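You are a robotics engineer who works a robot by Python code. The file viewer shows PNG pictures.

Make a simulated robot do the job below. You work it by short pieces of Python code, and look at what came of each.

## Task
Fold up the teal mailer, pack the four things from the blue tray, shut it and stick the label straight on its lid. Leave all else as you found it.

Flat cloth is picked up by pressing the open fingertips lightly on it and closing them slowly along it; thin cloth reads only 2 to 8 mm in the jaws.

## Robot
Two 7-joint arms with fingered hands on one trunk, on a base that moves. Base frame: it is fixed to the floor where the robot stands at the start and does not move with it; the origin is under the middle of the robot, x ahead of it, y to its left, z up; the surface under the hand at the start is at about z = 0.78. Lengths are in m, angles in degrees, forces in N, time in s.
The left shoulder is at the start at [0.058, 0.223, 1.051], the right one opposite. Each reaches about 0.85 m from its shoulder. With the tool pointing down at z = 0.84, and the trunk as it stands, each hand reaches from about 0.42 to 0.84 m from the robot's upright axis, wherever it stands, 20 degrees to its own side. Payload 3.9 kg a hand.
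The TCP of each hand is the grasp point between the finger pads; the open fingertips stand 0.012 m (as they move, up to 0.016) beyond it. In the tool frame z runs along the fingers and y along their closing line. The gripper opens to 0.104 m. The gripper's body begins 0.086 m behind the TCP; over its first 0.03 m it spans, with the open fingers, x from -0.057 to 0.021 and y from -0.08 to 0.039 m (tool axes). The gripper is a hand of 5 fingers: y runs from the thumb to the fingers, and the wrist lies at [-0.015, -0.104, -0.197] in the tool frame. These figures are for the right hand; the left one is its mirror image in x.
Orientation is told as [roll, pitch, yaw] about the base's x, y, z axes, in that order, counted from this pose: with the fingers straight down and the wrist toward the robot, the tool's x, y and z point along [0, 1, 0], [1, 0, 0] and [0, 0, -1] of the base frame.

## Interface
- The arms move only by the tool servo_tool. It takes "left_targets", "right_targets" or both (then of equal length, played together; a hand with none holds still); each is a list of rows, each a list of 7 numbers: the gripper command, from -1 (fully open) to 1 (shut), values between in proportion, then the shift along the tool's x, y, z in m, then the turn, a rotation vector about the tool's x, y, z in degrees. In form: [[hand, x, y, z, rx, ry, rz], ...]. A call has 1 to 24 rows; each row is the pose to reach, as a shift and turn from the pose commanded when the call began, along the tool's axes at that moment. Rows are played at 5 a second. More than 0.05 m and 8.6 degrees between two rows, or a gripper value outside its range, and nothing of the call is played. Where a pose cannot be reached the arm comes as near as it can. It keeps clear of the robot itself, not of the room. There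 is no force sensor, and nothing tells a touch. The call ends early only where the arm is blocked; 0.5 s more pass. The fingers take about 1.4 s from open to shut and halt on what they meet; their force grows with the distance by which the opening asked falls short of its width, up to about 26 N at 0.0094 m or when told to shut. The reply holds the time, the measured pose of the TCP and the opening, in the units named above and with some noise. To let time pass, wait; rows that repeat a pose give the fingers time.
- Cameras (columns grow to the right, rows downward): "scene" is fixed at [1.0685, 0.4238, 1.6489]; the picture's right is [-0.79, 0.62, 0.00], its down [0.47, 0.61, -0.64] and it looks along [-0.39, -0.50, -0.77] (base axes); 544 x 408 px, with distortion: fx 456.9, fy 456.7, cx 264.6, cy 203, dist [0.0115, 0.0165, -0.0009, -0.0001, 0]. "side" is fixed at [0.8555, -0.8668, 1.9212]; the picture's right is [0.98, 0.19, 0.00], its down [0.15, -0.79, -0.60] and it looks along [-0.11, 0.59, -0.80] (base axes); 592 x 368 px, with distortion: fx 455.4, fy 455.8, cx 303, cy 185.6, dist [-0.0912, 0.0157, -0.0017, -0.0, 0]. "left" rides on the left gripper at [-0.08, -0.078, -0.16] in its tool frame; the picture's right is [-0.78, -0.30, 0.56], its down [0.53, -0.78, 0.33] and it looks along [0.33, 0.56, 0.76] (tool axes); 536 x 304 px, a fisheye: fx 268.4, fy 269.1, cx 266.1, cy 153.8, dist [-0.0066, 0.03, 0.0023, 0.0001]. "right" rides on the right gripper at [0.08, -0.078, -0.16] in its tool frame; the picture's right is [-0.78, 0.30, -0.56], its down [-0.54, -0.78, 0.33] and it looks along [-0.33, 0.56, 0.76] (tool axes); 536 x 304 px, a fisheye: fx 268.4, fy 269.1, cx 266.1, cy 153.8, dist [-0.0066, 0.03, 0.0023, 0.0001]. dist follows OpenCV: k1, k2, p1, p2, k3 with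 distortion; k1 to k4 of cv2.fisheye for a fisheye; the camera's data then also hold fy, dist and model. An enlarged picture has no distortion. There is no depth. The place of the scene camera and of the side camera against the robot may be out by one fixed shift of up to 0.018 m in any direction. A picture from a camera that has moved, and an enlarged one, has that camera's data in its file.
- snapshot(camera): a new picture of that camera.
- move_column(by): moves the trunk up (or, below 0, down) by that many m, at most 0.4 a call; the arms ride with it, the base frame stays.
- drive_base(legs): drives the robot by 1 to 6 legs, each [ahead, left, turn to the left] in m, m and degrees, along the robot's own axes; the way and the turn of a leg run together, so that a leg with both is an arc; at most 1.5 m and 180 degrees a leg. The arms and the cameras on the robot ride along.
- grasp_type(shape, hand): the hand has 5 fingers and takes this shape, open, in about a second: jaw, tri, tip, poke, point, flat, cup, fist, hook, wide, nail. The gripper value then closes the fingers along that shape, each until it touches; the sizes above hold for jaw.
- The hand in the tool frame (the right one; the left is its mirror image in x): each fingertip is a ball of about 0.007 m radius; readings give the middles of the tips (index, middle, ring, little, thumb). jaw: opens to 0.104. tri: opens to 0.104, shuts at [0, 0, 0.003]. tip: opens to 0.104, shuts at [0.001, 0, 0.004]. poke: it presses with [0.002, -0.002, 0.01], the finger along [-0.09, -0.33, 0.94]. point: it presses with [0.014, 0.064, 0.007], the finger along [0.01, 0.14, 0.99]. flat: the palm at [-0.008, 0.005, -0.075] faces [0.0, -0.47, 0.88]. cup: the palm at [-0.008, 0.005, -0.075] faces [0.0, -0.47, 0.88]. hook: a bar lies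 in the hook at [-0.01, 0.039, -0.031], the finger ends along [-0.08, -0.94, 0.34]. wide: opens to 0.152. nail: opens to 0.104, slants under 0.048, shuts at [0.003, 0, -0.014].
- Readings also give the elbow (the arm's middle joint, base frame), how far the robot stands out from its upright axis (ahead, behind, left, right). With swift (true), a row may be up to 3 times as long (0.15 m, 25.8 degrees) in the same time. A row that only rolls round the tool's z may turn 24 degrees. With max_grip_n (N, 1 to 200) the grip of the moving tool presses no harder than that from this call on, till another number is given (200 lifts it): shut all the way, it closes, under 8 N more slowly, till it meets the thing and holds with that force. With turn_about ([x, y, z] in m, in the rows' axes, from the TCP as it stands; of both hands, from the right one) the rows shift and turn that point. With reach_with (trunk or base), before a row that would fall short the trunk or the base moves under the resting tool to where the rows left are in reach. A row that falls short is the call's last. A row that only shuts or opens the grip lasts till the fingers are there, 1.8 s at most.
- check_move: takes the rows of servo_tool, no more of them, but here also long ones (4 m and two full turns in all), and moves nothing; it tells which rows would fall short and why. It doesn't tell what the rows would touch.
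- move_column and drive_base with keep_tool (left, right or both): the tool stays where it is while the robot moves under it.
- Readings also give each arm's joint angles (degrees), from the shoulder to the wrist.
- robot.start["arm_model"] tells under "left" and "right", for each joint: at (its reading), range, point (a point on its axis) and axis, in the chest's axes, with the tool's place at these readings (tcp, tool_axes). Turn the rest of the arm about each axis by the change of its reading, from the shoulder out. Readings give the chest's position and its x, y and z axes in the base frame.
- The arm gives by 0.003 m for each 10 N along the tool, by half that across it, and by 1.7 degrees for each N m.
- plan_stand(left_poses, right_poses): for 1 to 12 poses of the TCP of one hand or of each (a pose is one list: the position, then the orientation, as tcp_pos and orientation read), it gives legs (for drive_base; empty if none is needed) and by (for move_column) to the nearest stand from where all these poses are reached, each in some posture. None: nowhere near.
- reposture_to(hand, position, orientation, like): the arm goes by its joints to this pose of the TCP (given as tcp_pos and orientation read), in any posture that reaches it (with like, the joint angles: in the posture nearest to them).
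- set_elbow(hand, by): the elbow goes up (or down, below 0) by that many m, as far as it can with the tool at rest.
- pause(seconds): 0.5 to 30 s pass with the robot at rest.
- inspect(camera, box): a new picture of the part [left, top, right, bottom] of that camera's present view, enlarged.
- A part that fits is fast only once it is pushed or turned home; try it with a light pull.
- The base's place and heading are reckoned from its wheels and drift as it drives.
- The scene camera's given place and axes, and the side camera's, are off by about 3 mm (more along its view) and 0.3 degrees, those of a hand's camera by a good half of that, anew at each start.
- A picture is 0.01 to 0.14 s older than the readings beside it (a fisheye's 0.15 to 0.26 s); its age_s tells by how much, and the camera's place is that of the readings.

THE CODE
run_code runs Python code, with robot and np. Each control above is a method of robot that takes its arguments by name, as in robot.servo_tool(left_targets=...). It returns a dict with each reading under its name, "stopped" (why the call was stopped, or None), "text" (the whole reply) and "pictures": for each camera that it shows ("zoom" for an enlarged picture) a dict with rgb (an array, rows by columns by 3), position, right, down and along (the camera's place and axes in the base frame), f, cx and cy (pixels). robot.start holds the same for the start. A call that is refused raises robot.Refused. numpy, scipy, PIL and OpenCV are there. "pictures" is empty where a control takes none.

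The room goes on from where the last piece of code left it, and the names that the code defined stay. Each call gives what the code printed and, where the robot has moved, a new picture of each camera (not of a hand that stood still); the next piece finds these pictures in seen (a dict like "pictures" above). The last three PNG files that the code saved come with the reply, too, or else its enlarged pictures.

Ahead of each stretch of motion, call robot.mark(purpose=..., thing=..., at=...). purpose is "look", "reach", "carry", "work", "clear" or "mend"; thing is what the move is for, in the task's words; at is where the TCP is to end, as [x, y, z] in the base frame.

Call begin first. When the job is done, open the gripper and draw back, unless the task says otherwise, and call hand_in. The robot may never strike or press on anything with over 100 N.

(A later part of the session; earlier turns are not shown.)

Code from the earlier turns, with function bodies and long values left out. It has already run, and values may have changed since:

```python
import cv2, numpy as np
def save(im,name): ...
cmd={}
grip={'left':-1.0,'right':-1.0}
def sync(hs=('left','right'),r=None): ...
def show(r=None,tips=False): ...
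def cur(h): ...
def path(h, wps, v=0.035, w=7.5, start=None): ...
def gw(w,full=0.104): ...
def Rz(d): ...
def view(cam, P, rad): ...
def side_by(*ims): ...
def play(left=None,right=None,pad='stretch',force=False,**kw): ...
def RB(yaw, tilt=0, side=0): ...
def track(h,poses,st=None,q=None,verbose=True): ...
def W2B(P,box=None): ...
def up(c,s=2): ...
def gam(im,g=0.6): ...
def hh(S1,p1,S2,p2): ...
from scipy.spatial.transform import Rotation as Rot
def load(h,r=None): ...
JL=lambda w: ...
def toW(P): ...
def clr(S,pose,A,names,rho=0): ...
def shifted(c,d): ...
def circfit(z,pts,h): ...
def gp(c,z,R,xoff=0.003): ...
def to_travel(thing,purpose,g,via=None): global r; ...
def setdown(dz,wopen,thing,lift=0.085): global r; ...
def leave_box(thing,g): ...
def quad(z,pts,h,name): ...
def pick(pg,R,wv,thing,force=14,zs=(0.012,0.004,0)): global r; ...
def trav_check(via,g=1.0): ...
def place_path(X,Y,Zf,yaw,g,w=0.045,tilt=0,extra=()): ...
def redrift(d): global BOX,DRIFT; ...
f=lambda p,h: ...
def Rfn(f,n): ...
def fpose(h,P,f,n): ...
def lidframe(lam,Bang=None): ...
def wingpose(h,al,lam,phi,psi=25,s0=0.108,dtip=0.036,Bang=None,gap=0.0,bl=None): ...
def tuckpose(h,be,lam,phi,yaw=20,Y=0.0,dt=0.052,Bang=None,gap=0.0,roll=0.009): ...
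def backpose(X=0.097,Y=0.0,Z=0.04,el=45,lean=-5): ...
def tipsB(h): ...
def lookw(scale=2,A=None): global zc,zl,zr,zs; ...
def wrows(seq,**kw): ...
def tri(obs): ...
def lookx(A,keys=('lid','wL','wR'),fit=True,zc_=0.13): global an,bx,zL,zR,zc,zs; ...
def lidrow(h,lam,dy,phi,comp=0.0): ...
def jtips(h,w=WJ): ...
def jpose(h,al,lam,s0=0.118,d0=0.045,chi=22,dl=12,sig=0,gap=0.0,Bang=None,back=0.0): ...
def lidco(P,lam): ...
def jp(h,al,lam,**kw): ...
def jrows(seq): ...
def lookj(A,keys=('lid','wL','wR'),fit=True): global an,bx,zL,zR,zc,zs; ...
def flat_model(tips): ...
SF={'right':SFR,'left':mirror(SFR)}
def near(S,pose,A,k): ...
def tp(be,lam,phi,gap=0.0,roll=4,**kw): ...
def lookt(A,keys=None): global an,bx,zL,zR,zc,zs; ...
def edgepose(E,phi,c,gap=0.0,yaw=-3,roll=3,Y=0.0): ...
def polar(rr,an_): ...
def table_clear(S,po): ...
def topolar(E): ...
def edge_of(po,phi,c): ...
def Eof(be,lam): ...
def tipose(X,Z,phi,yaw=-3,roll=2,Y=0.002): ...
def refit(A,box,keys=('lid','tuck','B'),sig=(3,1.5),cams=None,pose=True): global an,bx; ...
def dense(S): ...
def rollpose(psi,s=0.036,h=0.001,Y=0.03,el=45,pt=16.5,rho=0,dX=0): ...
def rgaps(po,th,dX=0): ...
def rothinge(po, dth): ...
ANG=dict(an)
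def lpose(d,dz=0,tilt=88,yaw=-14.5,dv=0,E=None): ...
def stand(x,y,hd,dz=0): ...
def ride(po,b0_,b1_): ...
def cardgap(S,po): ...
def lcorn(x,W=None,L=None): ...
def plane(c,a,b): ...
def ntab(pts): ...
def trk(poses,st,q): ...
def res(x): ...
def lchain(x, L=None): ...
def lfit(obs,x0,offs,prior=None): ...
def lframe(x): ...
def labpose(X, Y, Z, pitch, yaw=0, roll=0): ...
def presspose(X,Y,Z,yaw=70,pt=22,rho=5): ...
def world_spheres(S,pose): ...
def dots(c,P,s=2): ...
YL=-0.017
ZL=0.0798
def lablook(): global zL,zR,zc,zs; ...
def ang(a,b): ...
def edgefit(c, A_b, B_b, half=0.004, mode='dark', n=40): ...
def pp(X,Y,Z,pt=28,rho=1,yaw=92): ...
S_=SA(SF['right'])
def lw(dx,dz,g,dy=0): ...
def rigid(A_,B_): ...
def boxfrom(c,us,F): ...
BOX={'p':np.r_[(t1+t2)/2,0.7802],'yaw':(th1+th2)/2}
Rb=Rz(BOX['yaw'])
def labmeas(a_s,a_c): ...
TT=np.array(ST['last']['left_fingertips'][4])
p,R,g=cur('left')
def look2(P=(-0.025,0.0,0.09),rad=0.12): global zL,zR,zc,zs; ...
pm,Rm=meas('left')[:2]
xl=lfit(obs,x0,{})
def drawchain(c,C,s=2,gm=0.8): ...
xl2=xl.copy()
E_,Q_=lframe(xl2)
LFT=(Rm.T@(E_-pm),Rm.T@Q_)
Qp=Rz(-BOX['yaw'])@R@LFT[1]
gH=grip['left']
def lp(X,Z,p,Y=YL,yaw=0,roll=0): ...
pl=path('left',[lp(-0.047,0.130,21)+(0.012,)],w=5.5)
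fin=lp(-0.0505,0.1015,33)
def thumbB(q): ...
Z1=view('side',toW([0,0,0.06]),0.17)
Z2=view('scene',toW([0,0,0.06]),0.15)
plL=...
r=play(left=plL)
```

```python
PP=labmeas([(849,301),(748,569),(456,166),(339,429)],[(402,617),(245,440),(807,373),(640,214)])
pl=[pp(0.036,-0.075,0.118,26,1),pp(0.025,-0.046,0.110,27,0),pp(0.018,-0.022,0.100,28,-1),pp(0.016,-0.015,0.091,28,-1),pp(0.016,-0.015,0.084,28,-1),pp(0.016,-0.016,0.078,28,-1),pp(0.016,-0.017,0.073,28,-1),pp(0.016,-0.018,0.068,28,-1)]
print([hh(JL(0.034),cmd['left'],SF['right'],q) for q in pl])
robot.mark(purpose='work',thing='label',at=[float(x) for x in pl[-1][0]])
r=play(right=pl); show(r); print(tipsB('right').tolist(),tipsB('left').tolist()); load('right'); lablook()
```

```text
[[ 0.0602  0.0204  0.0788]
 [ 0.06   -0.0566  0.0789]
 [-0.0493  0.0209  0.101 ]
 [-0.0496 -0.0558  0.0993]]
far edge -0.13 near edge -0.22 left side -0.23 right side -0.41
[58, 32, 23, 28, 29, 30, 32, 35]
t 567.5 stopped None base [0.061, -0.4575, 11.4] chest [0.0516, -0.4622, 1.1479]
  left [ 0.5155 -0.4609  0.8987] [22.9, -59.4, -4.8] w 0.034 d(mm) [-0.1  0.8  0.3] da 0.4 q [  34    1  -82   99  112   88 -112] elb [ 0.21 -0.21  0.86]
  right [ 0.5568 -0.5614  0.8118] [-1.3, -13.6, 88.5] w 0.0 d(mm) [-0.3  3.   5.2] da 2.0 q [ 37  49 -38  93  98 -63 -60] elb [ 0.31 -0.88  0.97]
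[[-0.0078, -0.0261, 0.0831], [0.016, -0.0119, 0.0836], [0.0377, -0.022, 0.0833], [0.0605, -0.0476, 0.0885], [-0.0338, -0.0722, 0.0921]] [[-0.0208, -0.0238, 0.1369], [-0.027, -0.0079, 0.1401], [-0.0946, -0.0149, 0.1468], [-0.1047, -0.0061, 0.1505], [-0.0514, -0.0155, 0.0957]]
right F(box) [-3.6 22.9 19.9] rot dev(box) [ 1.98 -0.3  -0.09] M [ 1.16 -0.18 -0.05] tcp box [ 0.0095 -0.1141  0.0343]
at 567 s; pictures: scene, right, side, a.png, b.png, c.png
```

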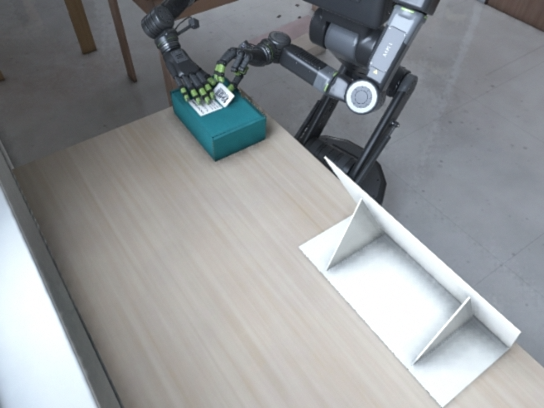

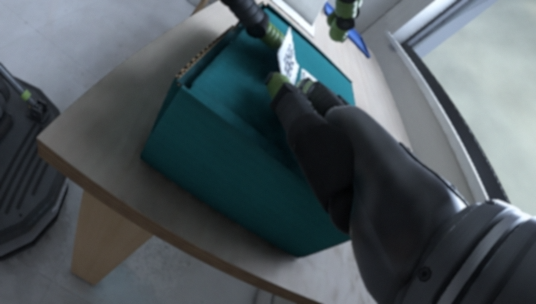

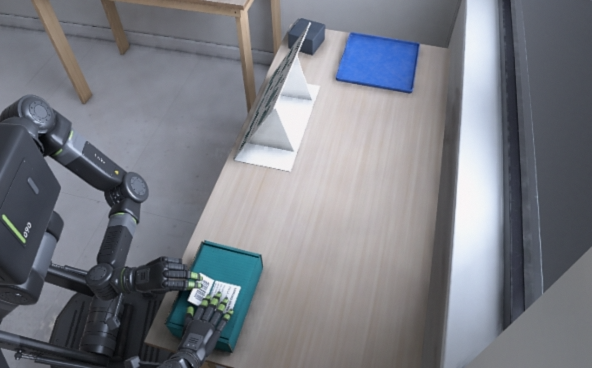

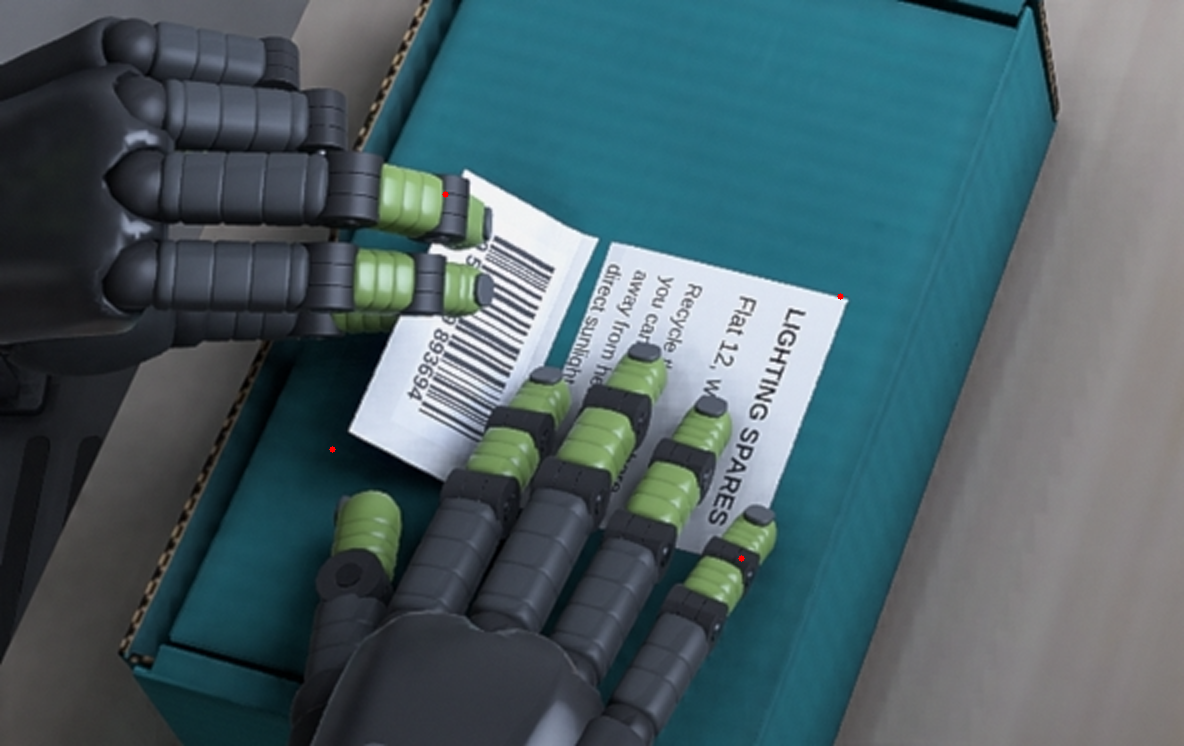

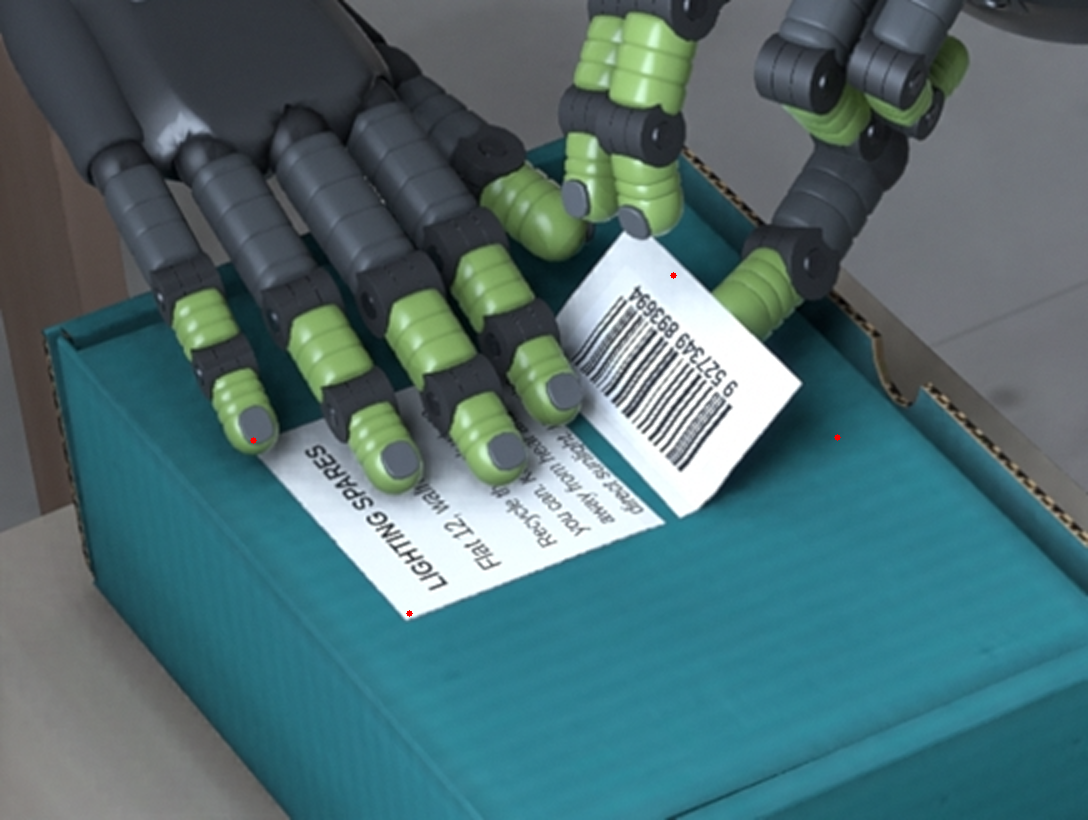

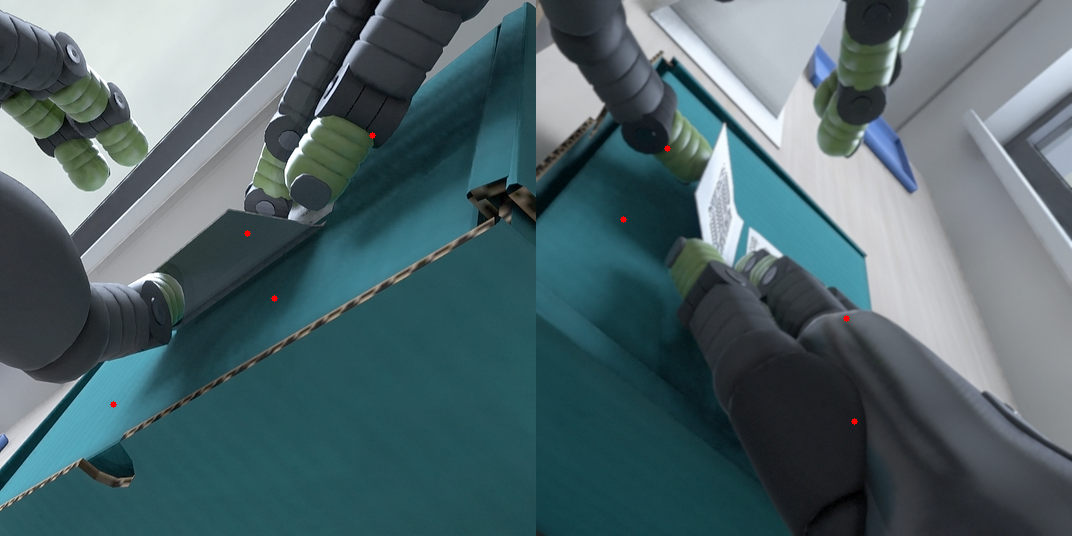

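```python
p,R,g=cur('left')
pl=[(p+Rb@np.array([dx,0,dz]),R,g) for dx,dz in ((-0.003,-0.0008),(-0.006,-0.0016),(-0.009,-0.0022),(-0.012,-0.0025))]
robot.mark(purpose='clear',thing='label',at=[float(x) for x in pl[-1][0]])
r=play(left=pl); show(r); print(tipsB('left').tolist(),r['left_fingertips'][4]); load('left'); lablook()
```

```text
t 569.6 stopped None base [0.0609, -0.4574, 11.4] chest [0.0505, -0.4615, 1.1477]
  left [ 0.5033 -0.461   0.8969] [23.0, -59.2, -4.7] w 0.0316 d(mm) [-0.4 -0.1  1. ] da 0.3 q [  32    1  -83  100  112   89 -113] elb [ 0.21 -0.22  0.86]
  right [ 0.558  -0.561   0.8152] [-1.4, -14.2, 88.6] w 0.0958 d(mm) [0.9 3.4 8.6] da 2.6 q [ 37  49 -38  93  99 -63 -60] elb [ 0.31 -0.88  0.97]
[[-0.0329, -0.0247, 0.135], [-0.0391, -0.0089, 0.1382], [-0.1066, -0.0161, 0.1452], [-0.1168, -0.0073, 0.149], [-0.0613, -0.0163, 0.0972]] [0.0003, -0.0243, 0.003]
left F(box) [-0.1 -0.1  5.5] rot dev(box) [ 0.23 -0.11  0.07] M [ 0.13 -0.06  0.04] tcp box [-0.0511 -0.0178  0.1194]
at 570 s; pictures: scene, right, left, side, a.png, b.png, c.png
```

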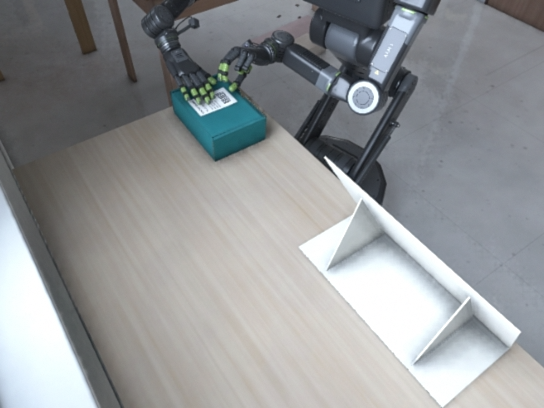

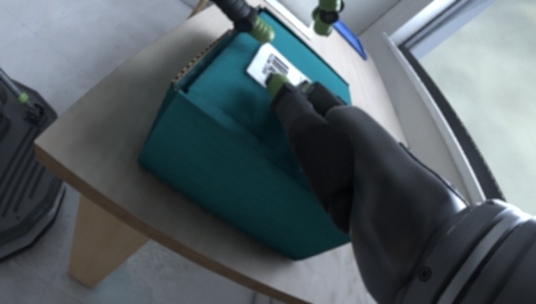

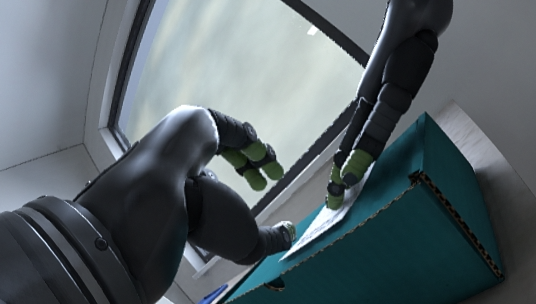

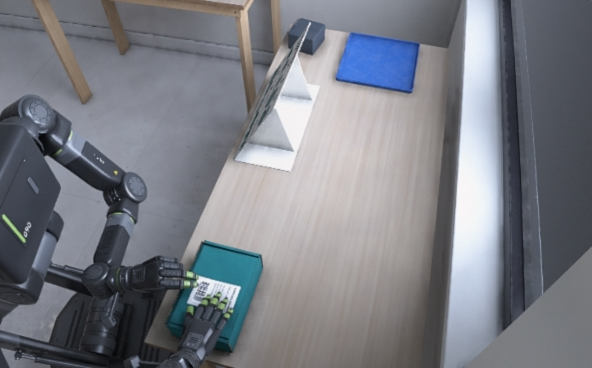

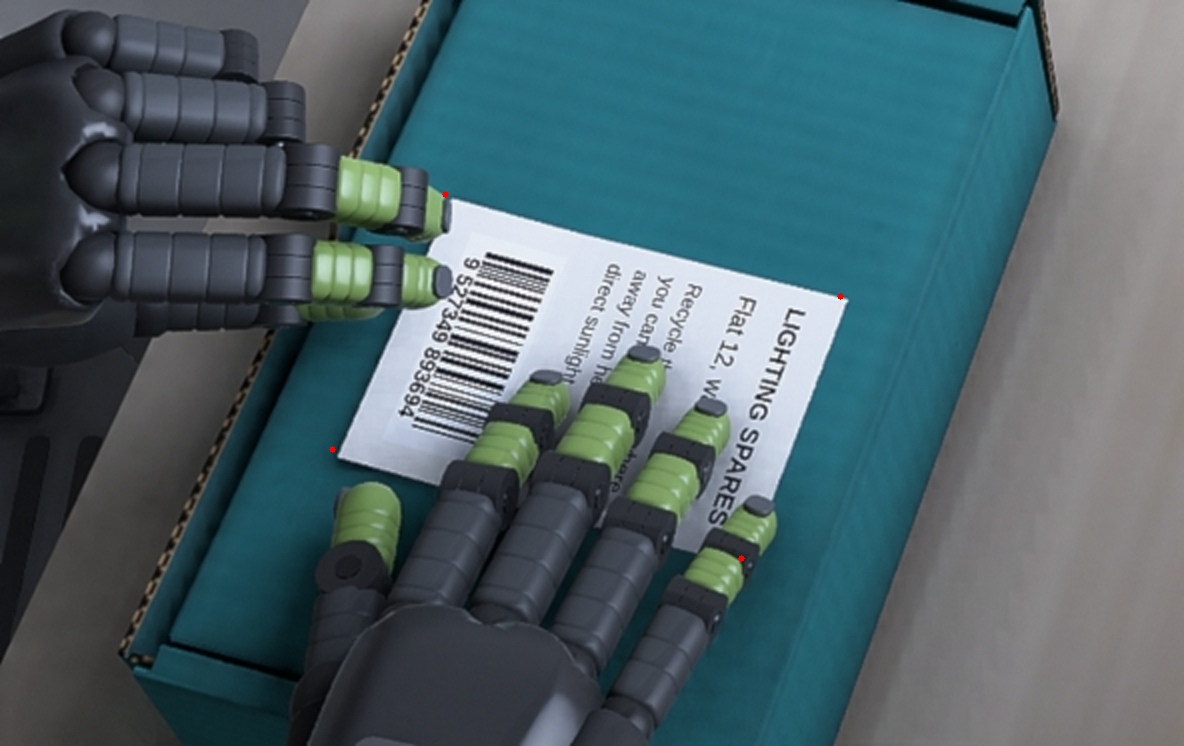

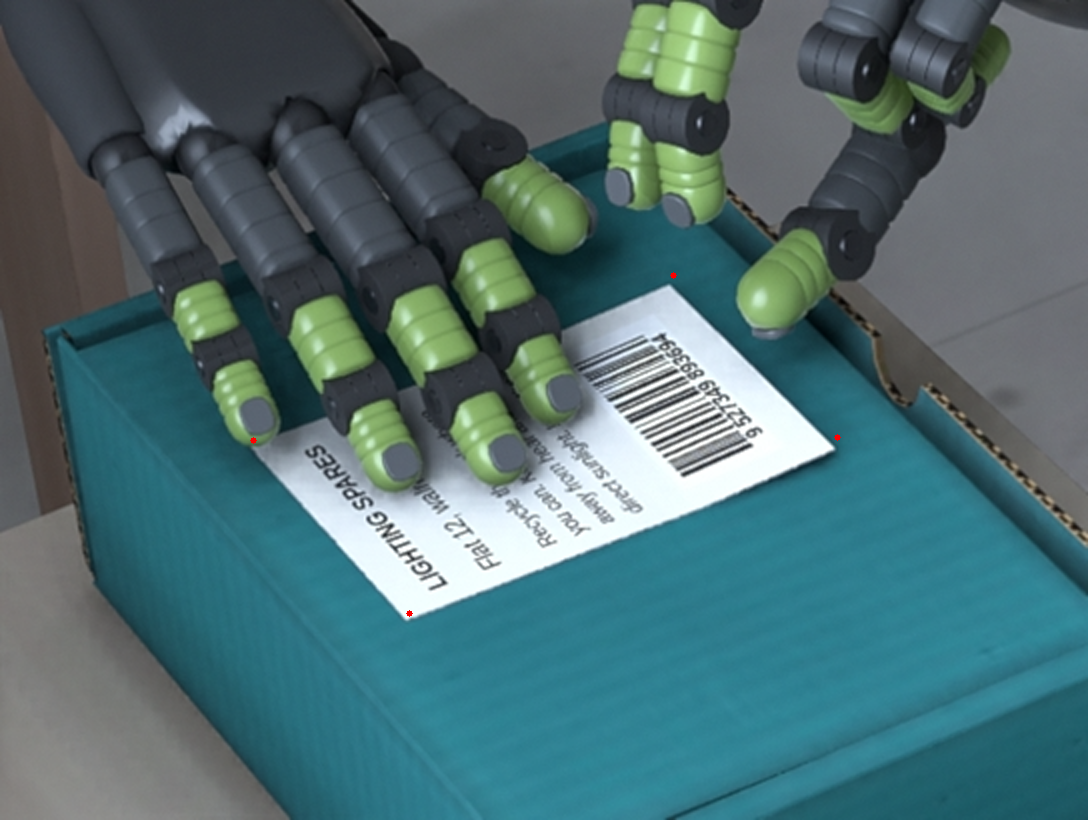

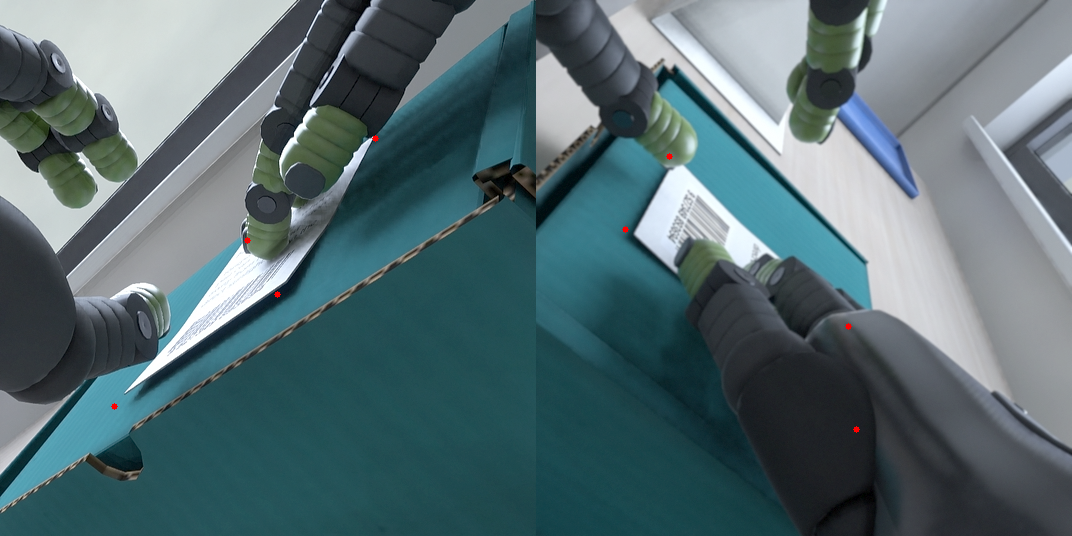

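```python
p,R,g=cur('left'); pE=toW([-0.165,0.085,0.175]); RE=RB(0,62)
plL=path('left',[(p+Rb@np.array([-0.018,0.002,0.010]),R,g,0.012),(p+Rb@np.array([-0.06,0.025,0.032]),R,gw(0.045),0.028),(pE,RE,gw(0.07),0.03)])
def pq(X,Y,Z): return pp(X,Y,Z,28,1.5)
plR=[pp(0.016,-0.017,0.076,28,-1),pp(0.016,-0.016,0.086,28,-1),pp(0.011,-0.015,0.096,28,0),pq(-0.005,-0.015,0.101),pq(-0.022,-0.015,0.098),pq(-0.028,-0.015,0.089),pq(-0.028,-0.015,0.081),pq(-0.028,-0.016,0.074),pq(-0.028,-0.017,0.068),pq(-0.028,-0.018,0.064)]
plL=plL+[plL[-1]]*(len(plR)-len(plL)); print(len(plL),len(plR),[hh(JL(0.05),a,SF['right'],b) for a,b in zip(plL,plR)],[cardgap(JL(0.07),a) for a in plL[-1:]])
print(np.round([W2B(x) for x in plR[-1][0]+S_[[3,7,11,15,19,16,33],:3]@plR[-1][1].T],3).tolist()); track('left',plL[-1:]); track('right',plR[-1:])
robot.mark(purpose='work',thing='label',at=[float(x) for x in plR[-1][0]])
r=play(left=plL,right=plR); show(r); print(tipsB('right').tolist()); load('right'); lablook()
```

```text
10 10 [52, 56, 68, 80, 93, 113, 138, 164, 167, 169] [352]
[[-0.05, -0.027, 0.071], [-0.028, -0.018, 0.064], [-0.007, -0.025, 0.067], [0.016, -0.051, 0.07], [-0.078, -0.072, 0.084], [-0.041, -0.165, 0.114], [-0.116, -0.236, 0.177]]
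  e 0.000 0.1 [  31.   39.  -87.  141.  113.   77. -100.] elb [ 0.13 -0.02  0.91] wr [ 0.18 -0.32  0.95] card 0.304
  e 0.000 0.0 [ 32.  54. -39. 102.  96. -60. -53.] elb [ 0.29 -0.9   0.97] wr [ 0.52 -0.7   0.97] card 0.671
t 572.3 stopped None base [0.0609, -0.4575, 11.4] chest [0.0499, -0.4605, 1.1482]
  left [ 0.3963 -0.3474  0.9507] [0.0, -62.3, -3.8] w 0.0707 d(mm) [-0.9  2.8 -1.8] da 0.5 q [  32   39  -88  141  112   78 -100] elb [ 0.14 -0.02  0.91]
  right [ 0.509  -0.5608  0.8111] [0.7, -14.0, 86.8] w 0.0 d(mm) [-0.7  0.1  8. ] da 2.5 q [ 31  55 -38 104  98 -58 -54] elb [ 0.29 -0.9   0.98]
[[-0.05, -0.0284, 0.0825], [-0.0293, -0.0161, 0.0832], [-0.0061, -0.0258, 0.0839], [0.016, -0.0519, 0.0864], [-0.0786, -0.0745, 0.0931]]
right F(box) [-5.7  5.3 28. ] rot dev(box) [ 2.38 -0.6  -0.22] M [ 1.4  -0.35 -0.13] tcp box [-0.0382 -0.117   0.0336]
at 572 s; pictures: scene, right, left, side, a.png, b.png, c.png
```

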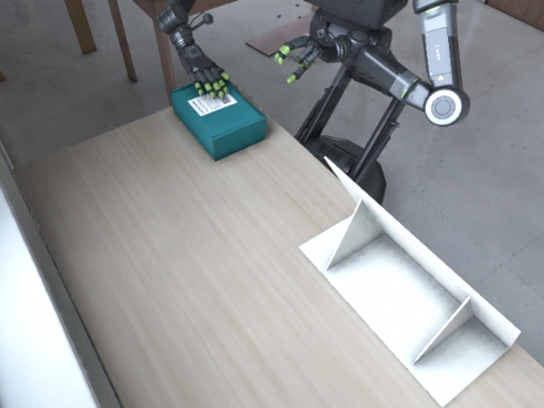

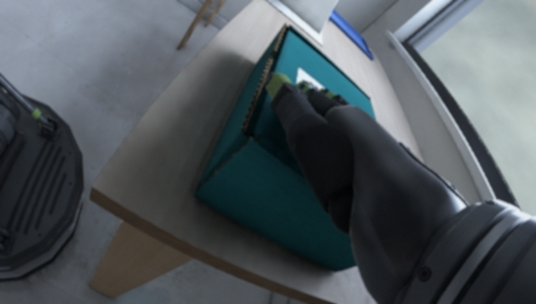

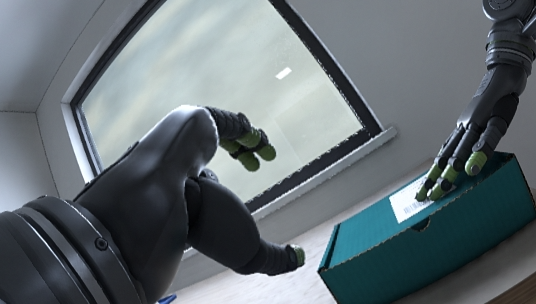

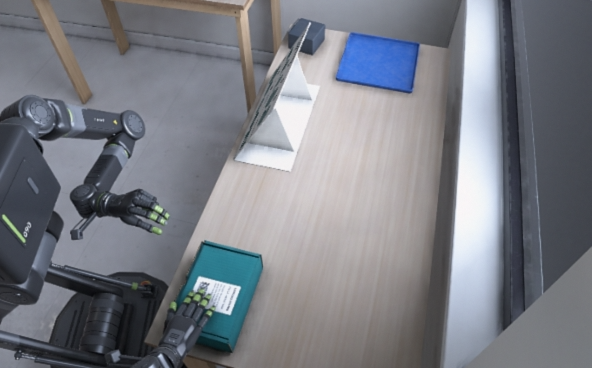

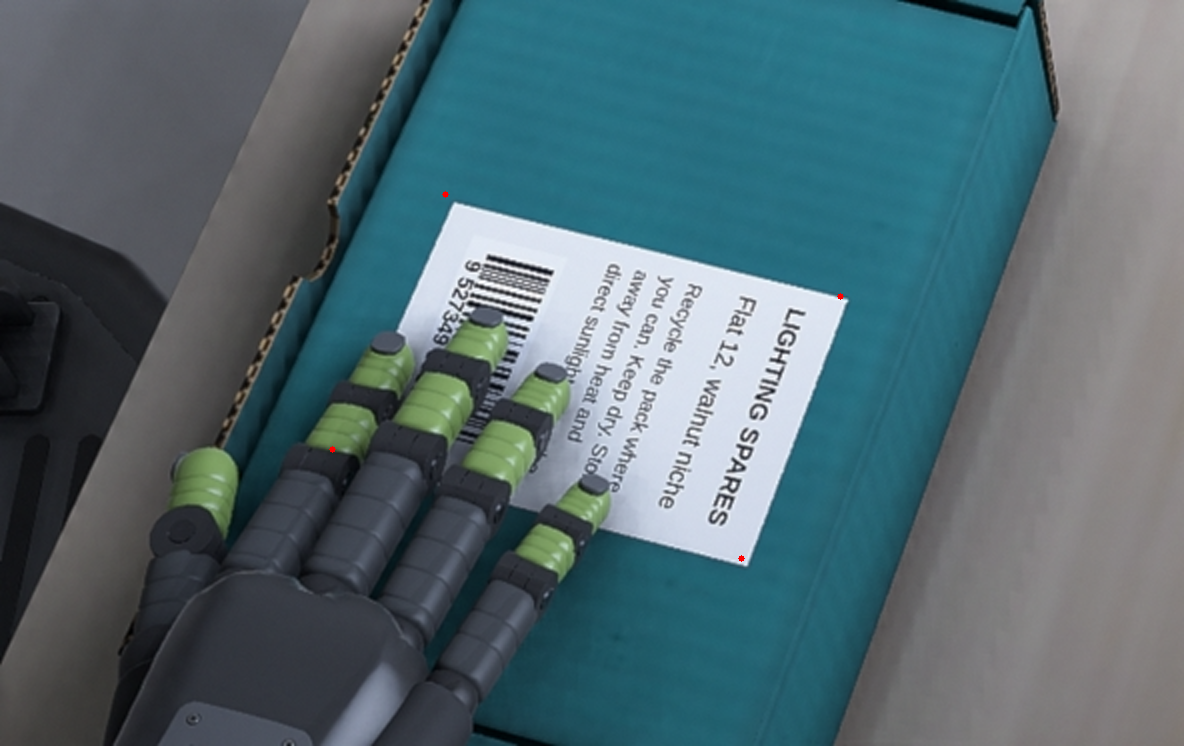

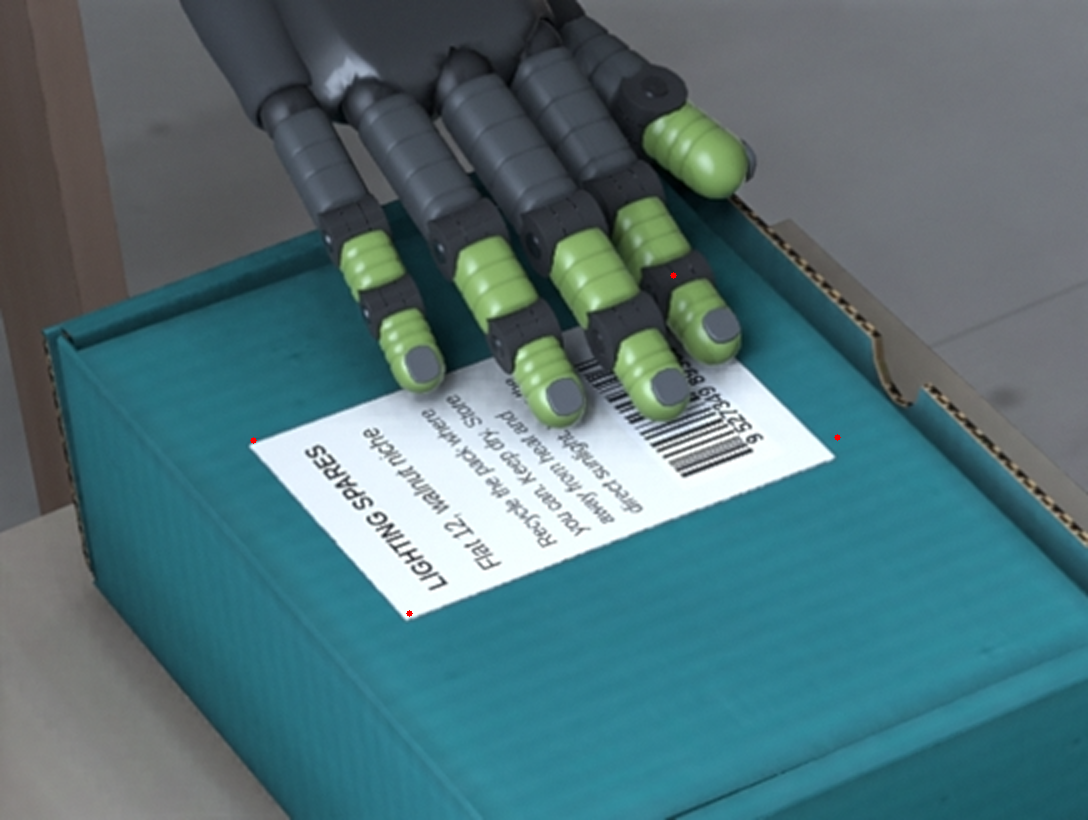

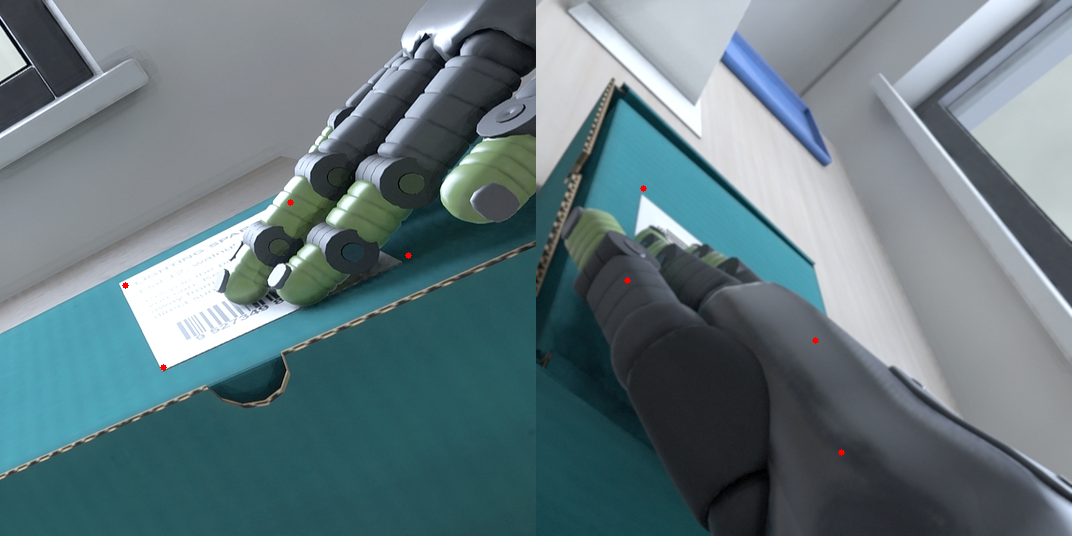

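```python
plR=[pq(-0.028,-0.017,0.072),pq(-0.028,-0.016,0.083),pq(-0.028,-0.017,0.097),pq(-0.029,-0.032,0.116),pq(-0.031,-0.06,0.13),pq(-0.033,-0.09,0.138)]
robot.mark(purpose='clear',thing='label',at=[float(x) for x in plR[-1][0]])
r=play(right=plR); show(r)
P=toW([0.0,YL,0.078]); zs=view('side',P,0.10); zc=view('scene',P,0.10); zL=view('left',toW([-0.03,YL,0.078]),0.06); zR=view('right',toW([-0.03,YL,0.078]),0.06)
save(up(zs,2),'a.png'); save(up(zc,2),'b.png'); save(gam(side_by(up(zL,1),up(zR,1)),0.8),'c.png')
```

```text
t 574.9 stopped None base [0.0609, -0.4575, 11.4] chest [0.0511, -0.4617, 1.1467]
  left [ 0.3977 -0.3486  0.9523] [0.0, -62.2, -3.8] w 0.0707 d(mm) [ 0.5  1.6 -0.2] da 0.4 q [  32   39  -88  141  112   78 -100] elb [ 0.13 -0.02  0.91]
  right [ 0.4998 -0.6319  0.8774] [1.4, -11.7, 86.7] w 0.0958 d(mm) [0.2 0.4 0.3] da 0.2 q [ 30  68 -31 108 110 -63 -56] elb [ 0.27 -0.95  1.03]
at 575 s; pictures: scene, right, side, a.png, b.png, c.png
```

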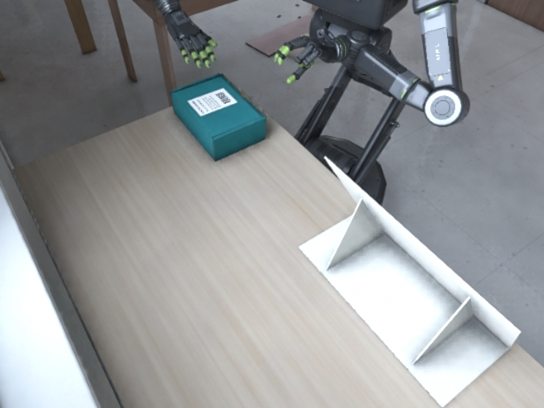

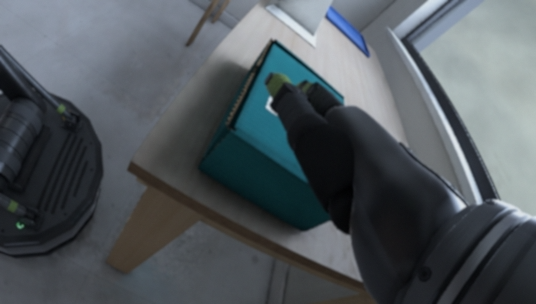

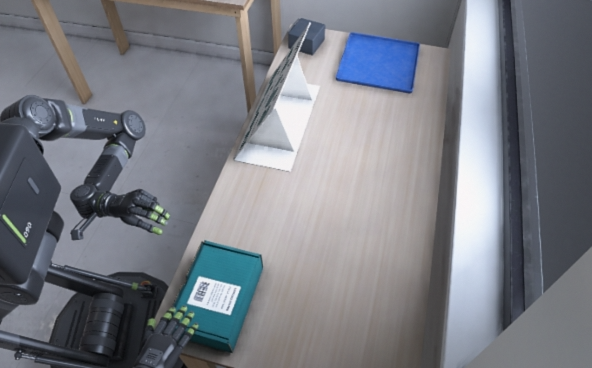

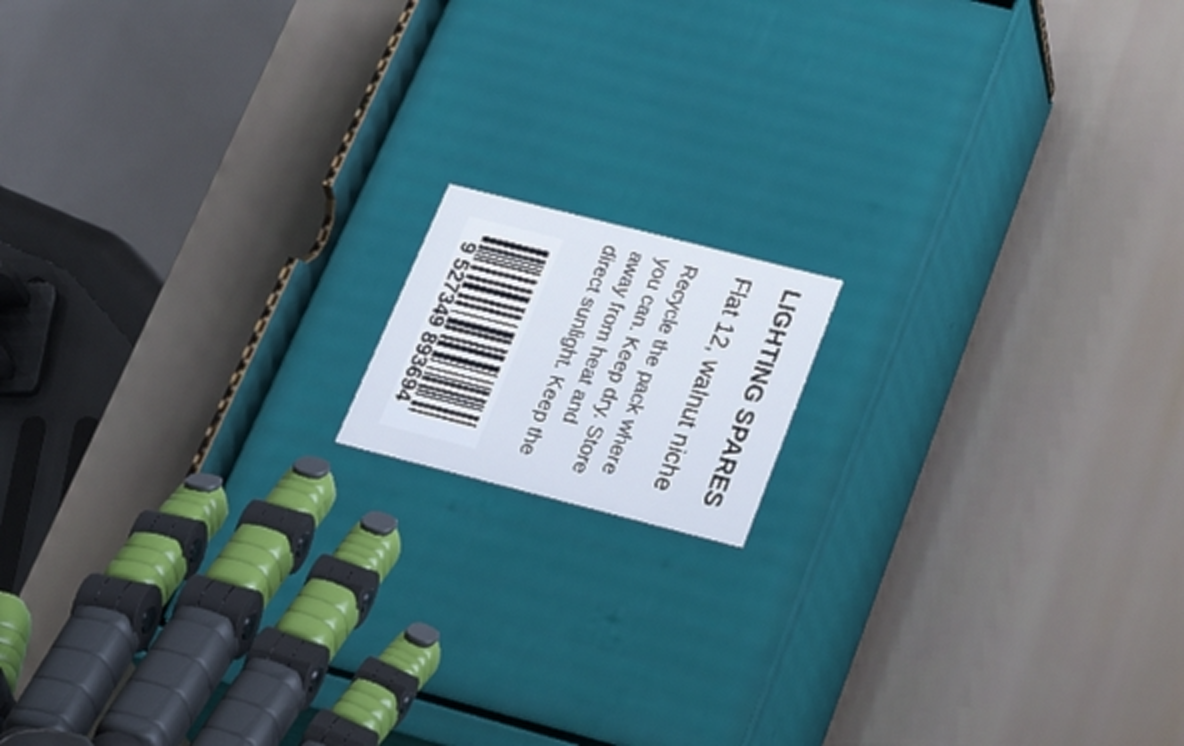

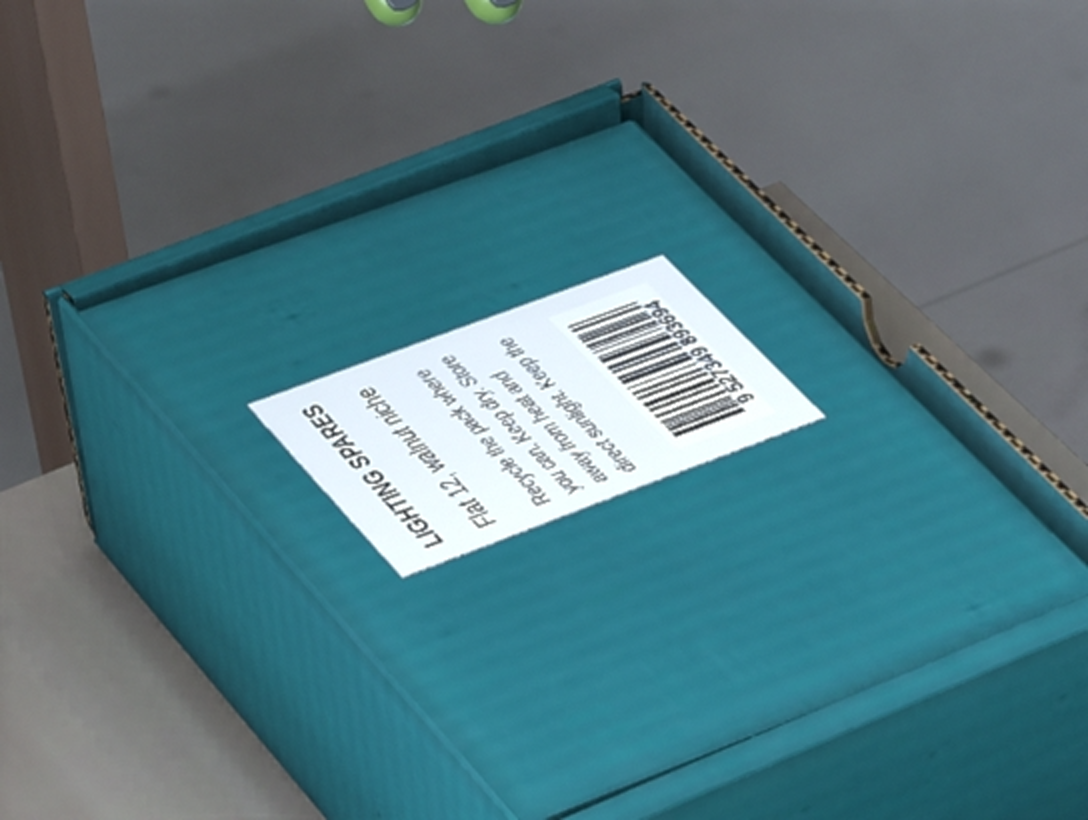

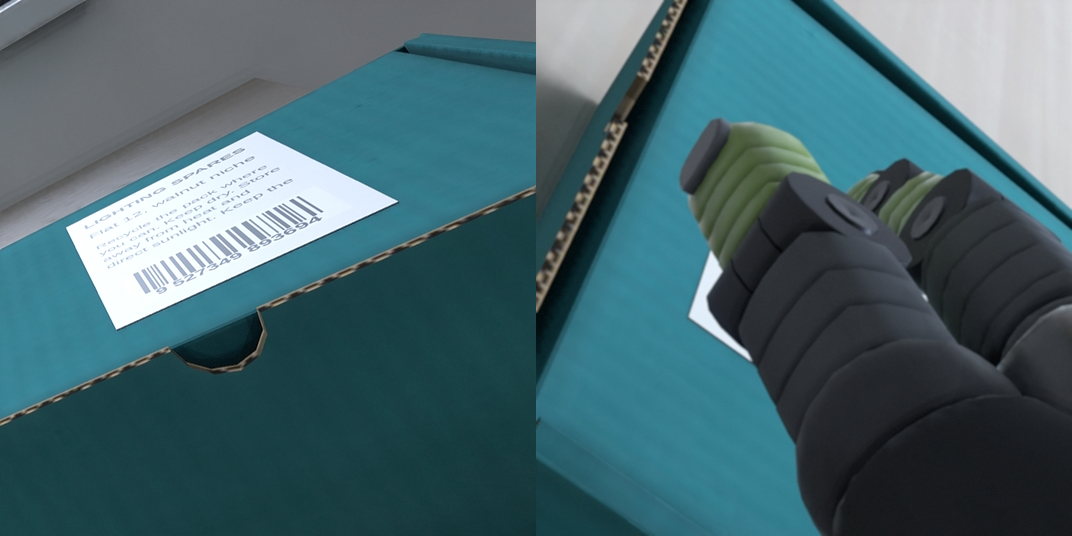

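```python
PP0=labmeas([(843,281),(743,548),(449,183),(335,441)],[(402,578),(247,405),(826,416),(663,254)])
plR=[pq(-0.008,-0.072,0.124),pq(0.018,-0.05,0.110),pq(0.032,-0.036,0.096),pq(0.034,-0.032,0.085),pq(0.034,-0.032,0.077),pq(0.034,-0.031,0.070),pq(0.034,-0.024,0.069),pq(0.034,-0.013,0.070),pq(0.034,-0.002,0.071),pq(0.034,0.004,0.076),pq(0.034,0.005,0.088),pq(0.032,-0.002,0.104),pq(0.024,-0.03,0.124),pq(0.01,-0.065,0.14),pq(-0.005,-0.10,0.15)]
print(min(clr(SF['right'],q,ANG,('oR',))['oR'] for q in plR))
robot.mark(purpose='work',thing='label',at=[float(x) for x in plR[8][0]])
r=play(right=plR[:10])
robot.mark(purpose='clear',thing='label',at=[float(x) for x in plR[-1][0]])
r=play(right=plR[10:]); show(r)
P=toW([0.0,0,0.07]); zs=view('side',P,0.15); zc=view('scene',P,0.14); zL=view('left',toW([-0.03,YL,0.078]),0.07)
save(up(zs,2),'a.png'); save(up(zc,2),'b.png'); save(gam(up(zL,2),0.8),'c.png')
```

```text
[[ 0.0595  0.021   0.0778]
 [ 0.0595 -0.0557  0.0777]
 [-0.0555  0.0214  0.0746]
 [-0.0555 -0.0553  0.0744]]
far edge 0.0 near edge -0.04 left side -0.17 right side -0.18
9
t 578.9 stopped None base [0.0609, -0.4575, 11.4] chest [0.0508, -0.4621, 1.147]
  left [ 0.3977 -0.3486  0.9523] [0.0, -62.1, -3.9] w 0.0707 d(mm) [ 0.5  1.6 -0.2] da 0.3 q [  32   39  -88  141  112   78 -100] elb [ 0.14 -0.02  0.91]
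  right [ 0.527  -0.6447  0.8882] [1.3, -11.7, 86.7] w 0.0 d(mm) [ 0.2 -0.4 -0.9] da 0.2 q [ 34  66 -30 102 110 -69 -57] elb [ 0.28 -0.94  1.03]
at 579 s; pictures: scene, right, side, a.png, b.png, c.png
```

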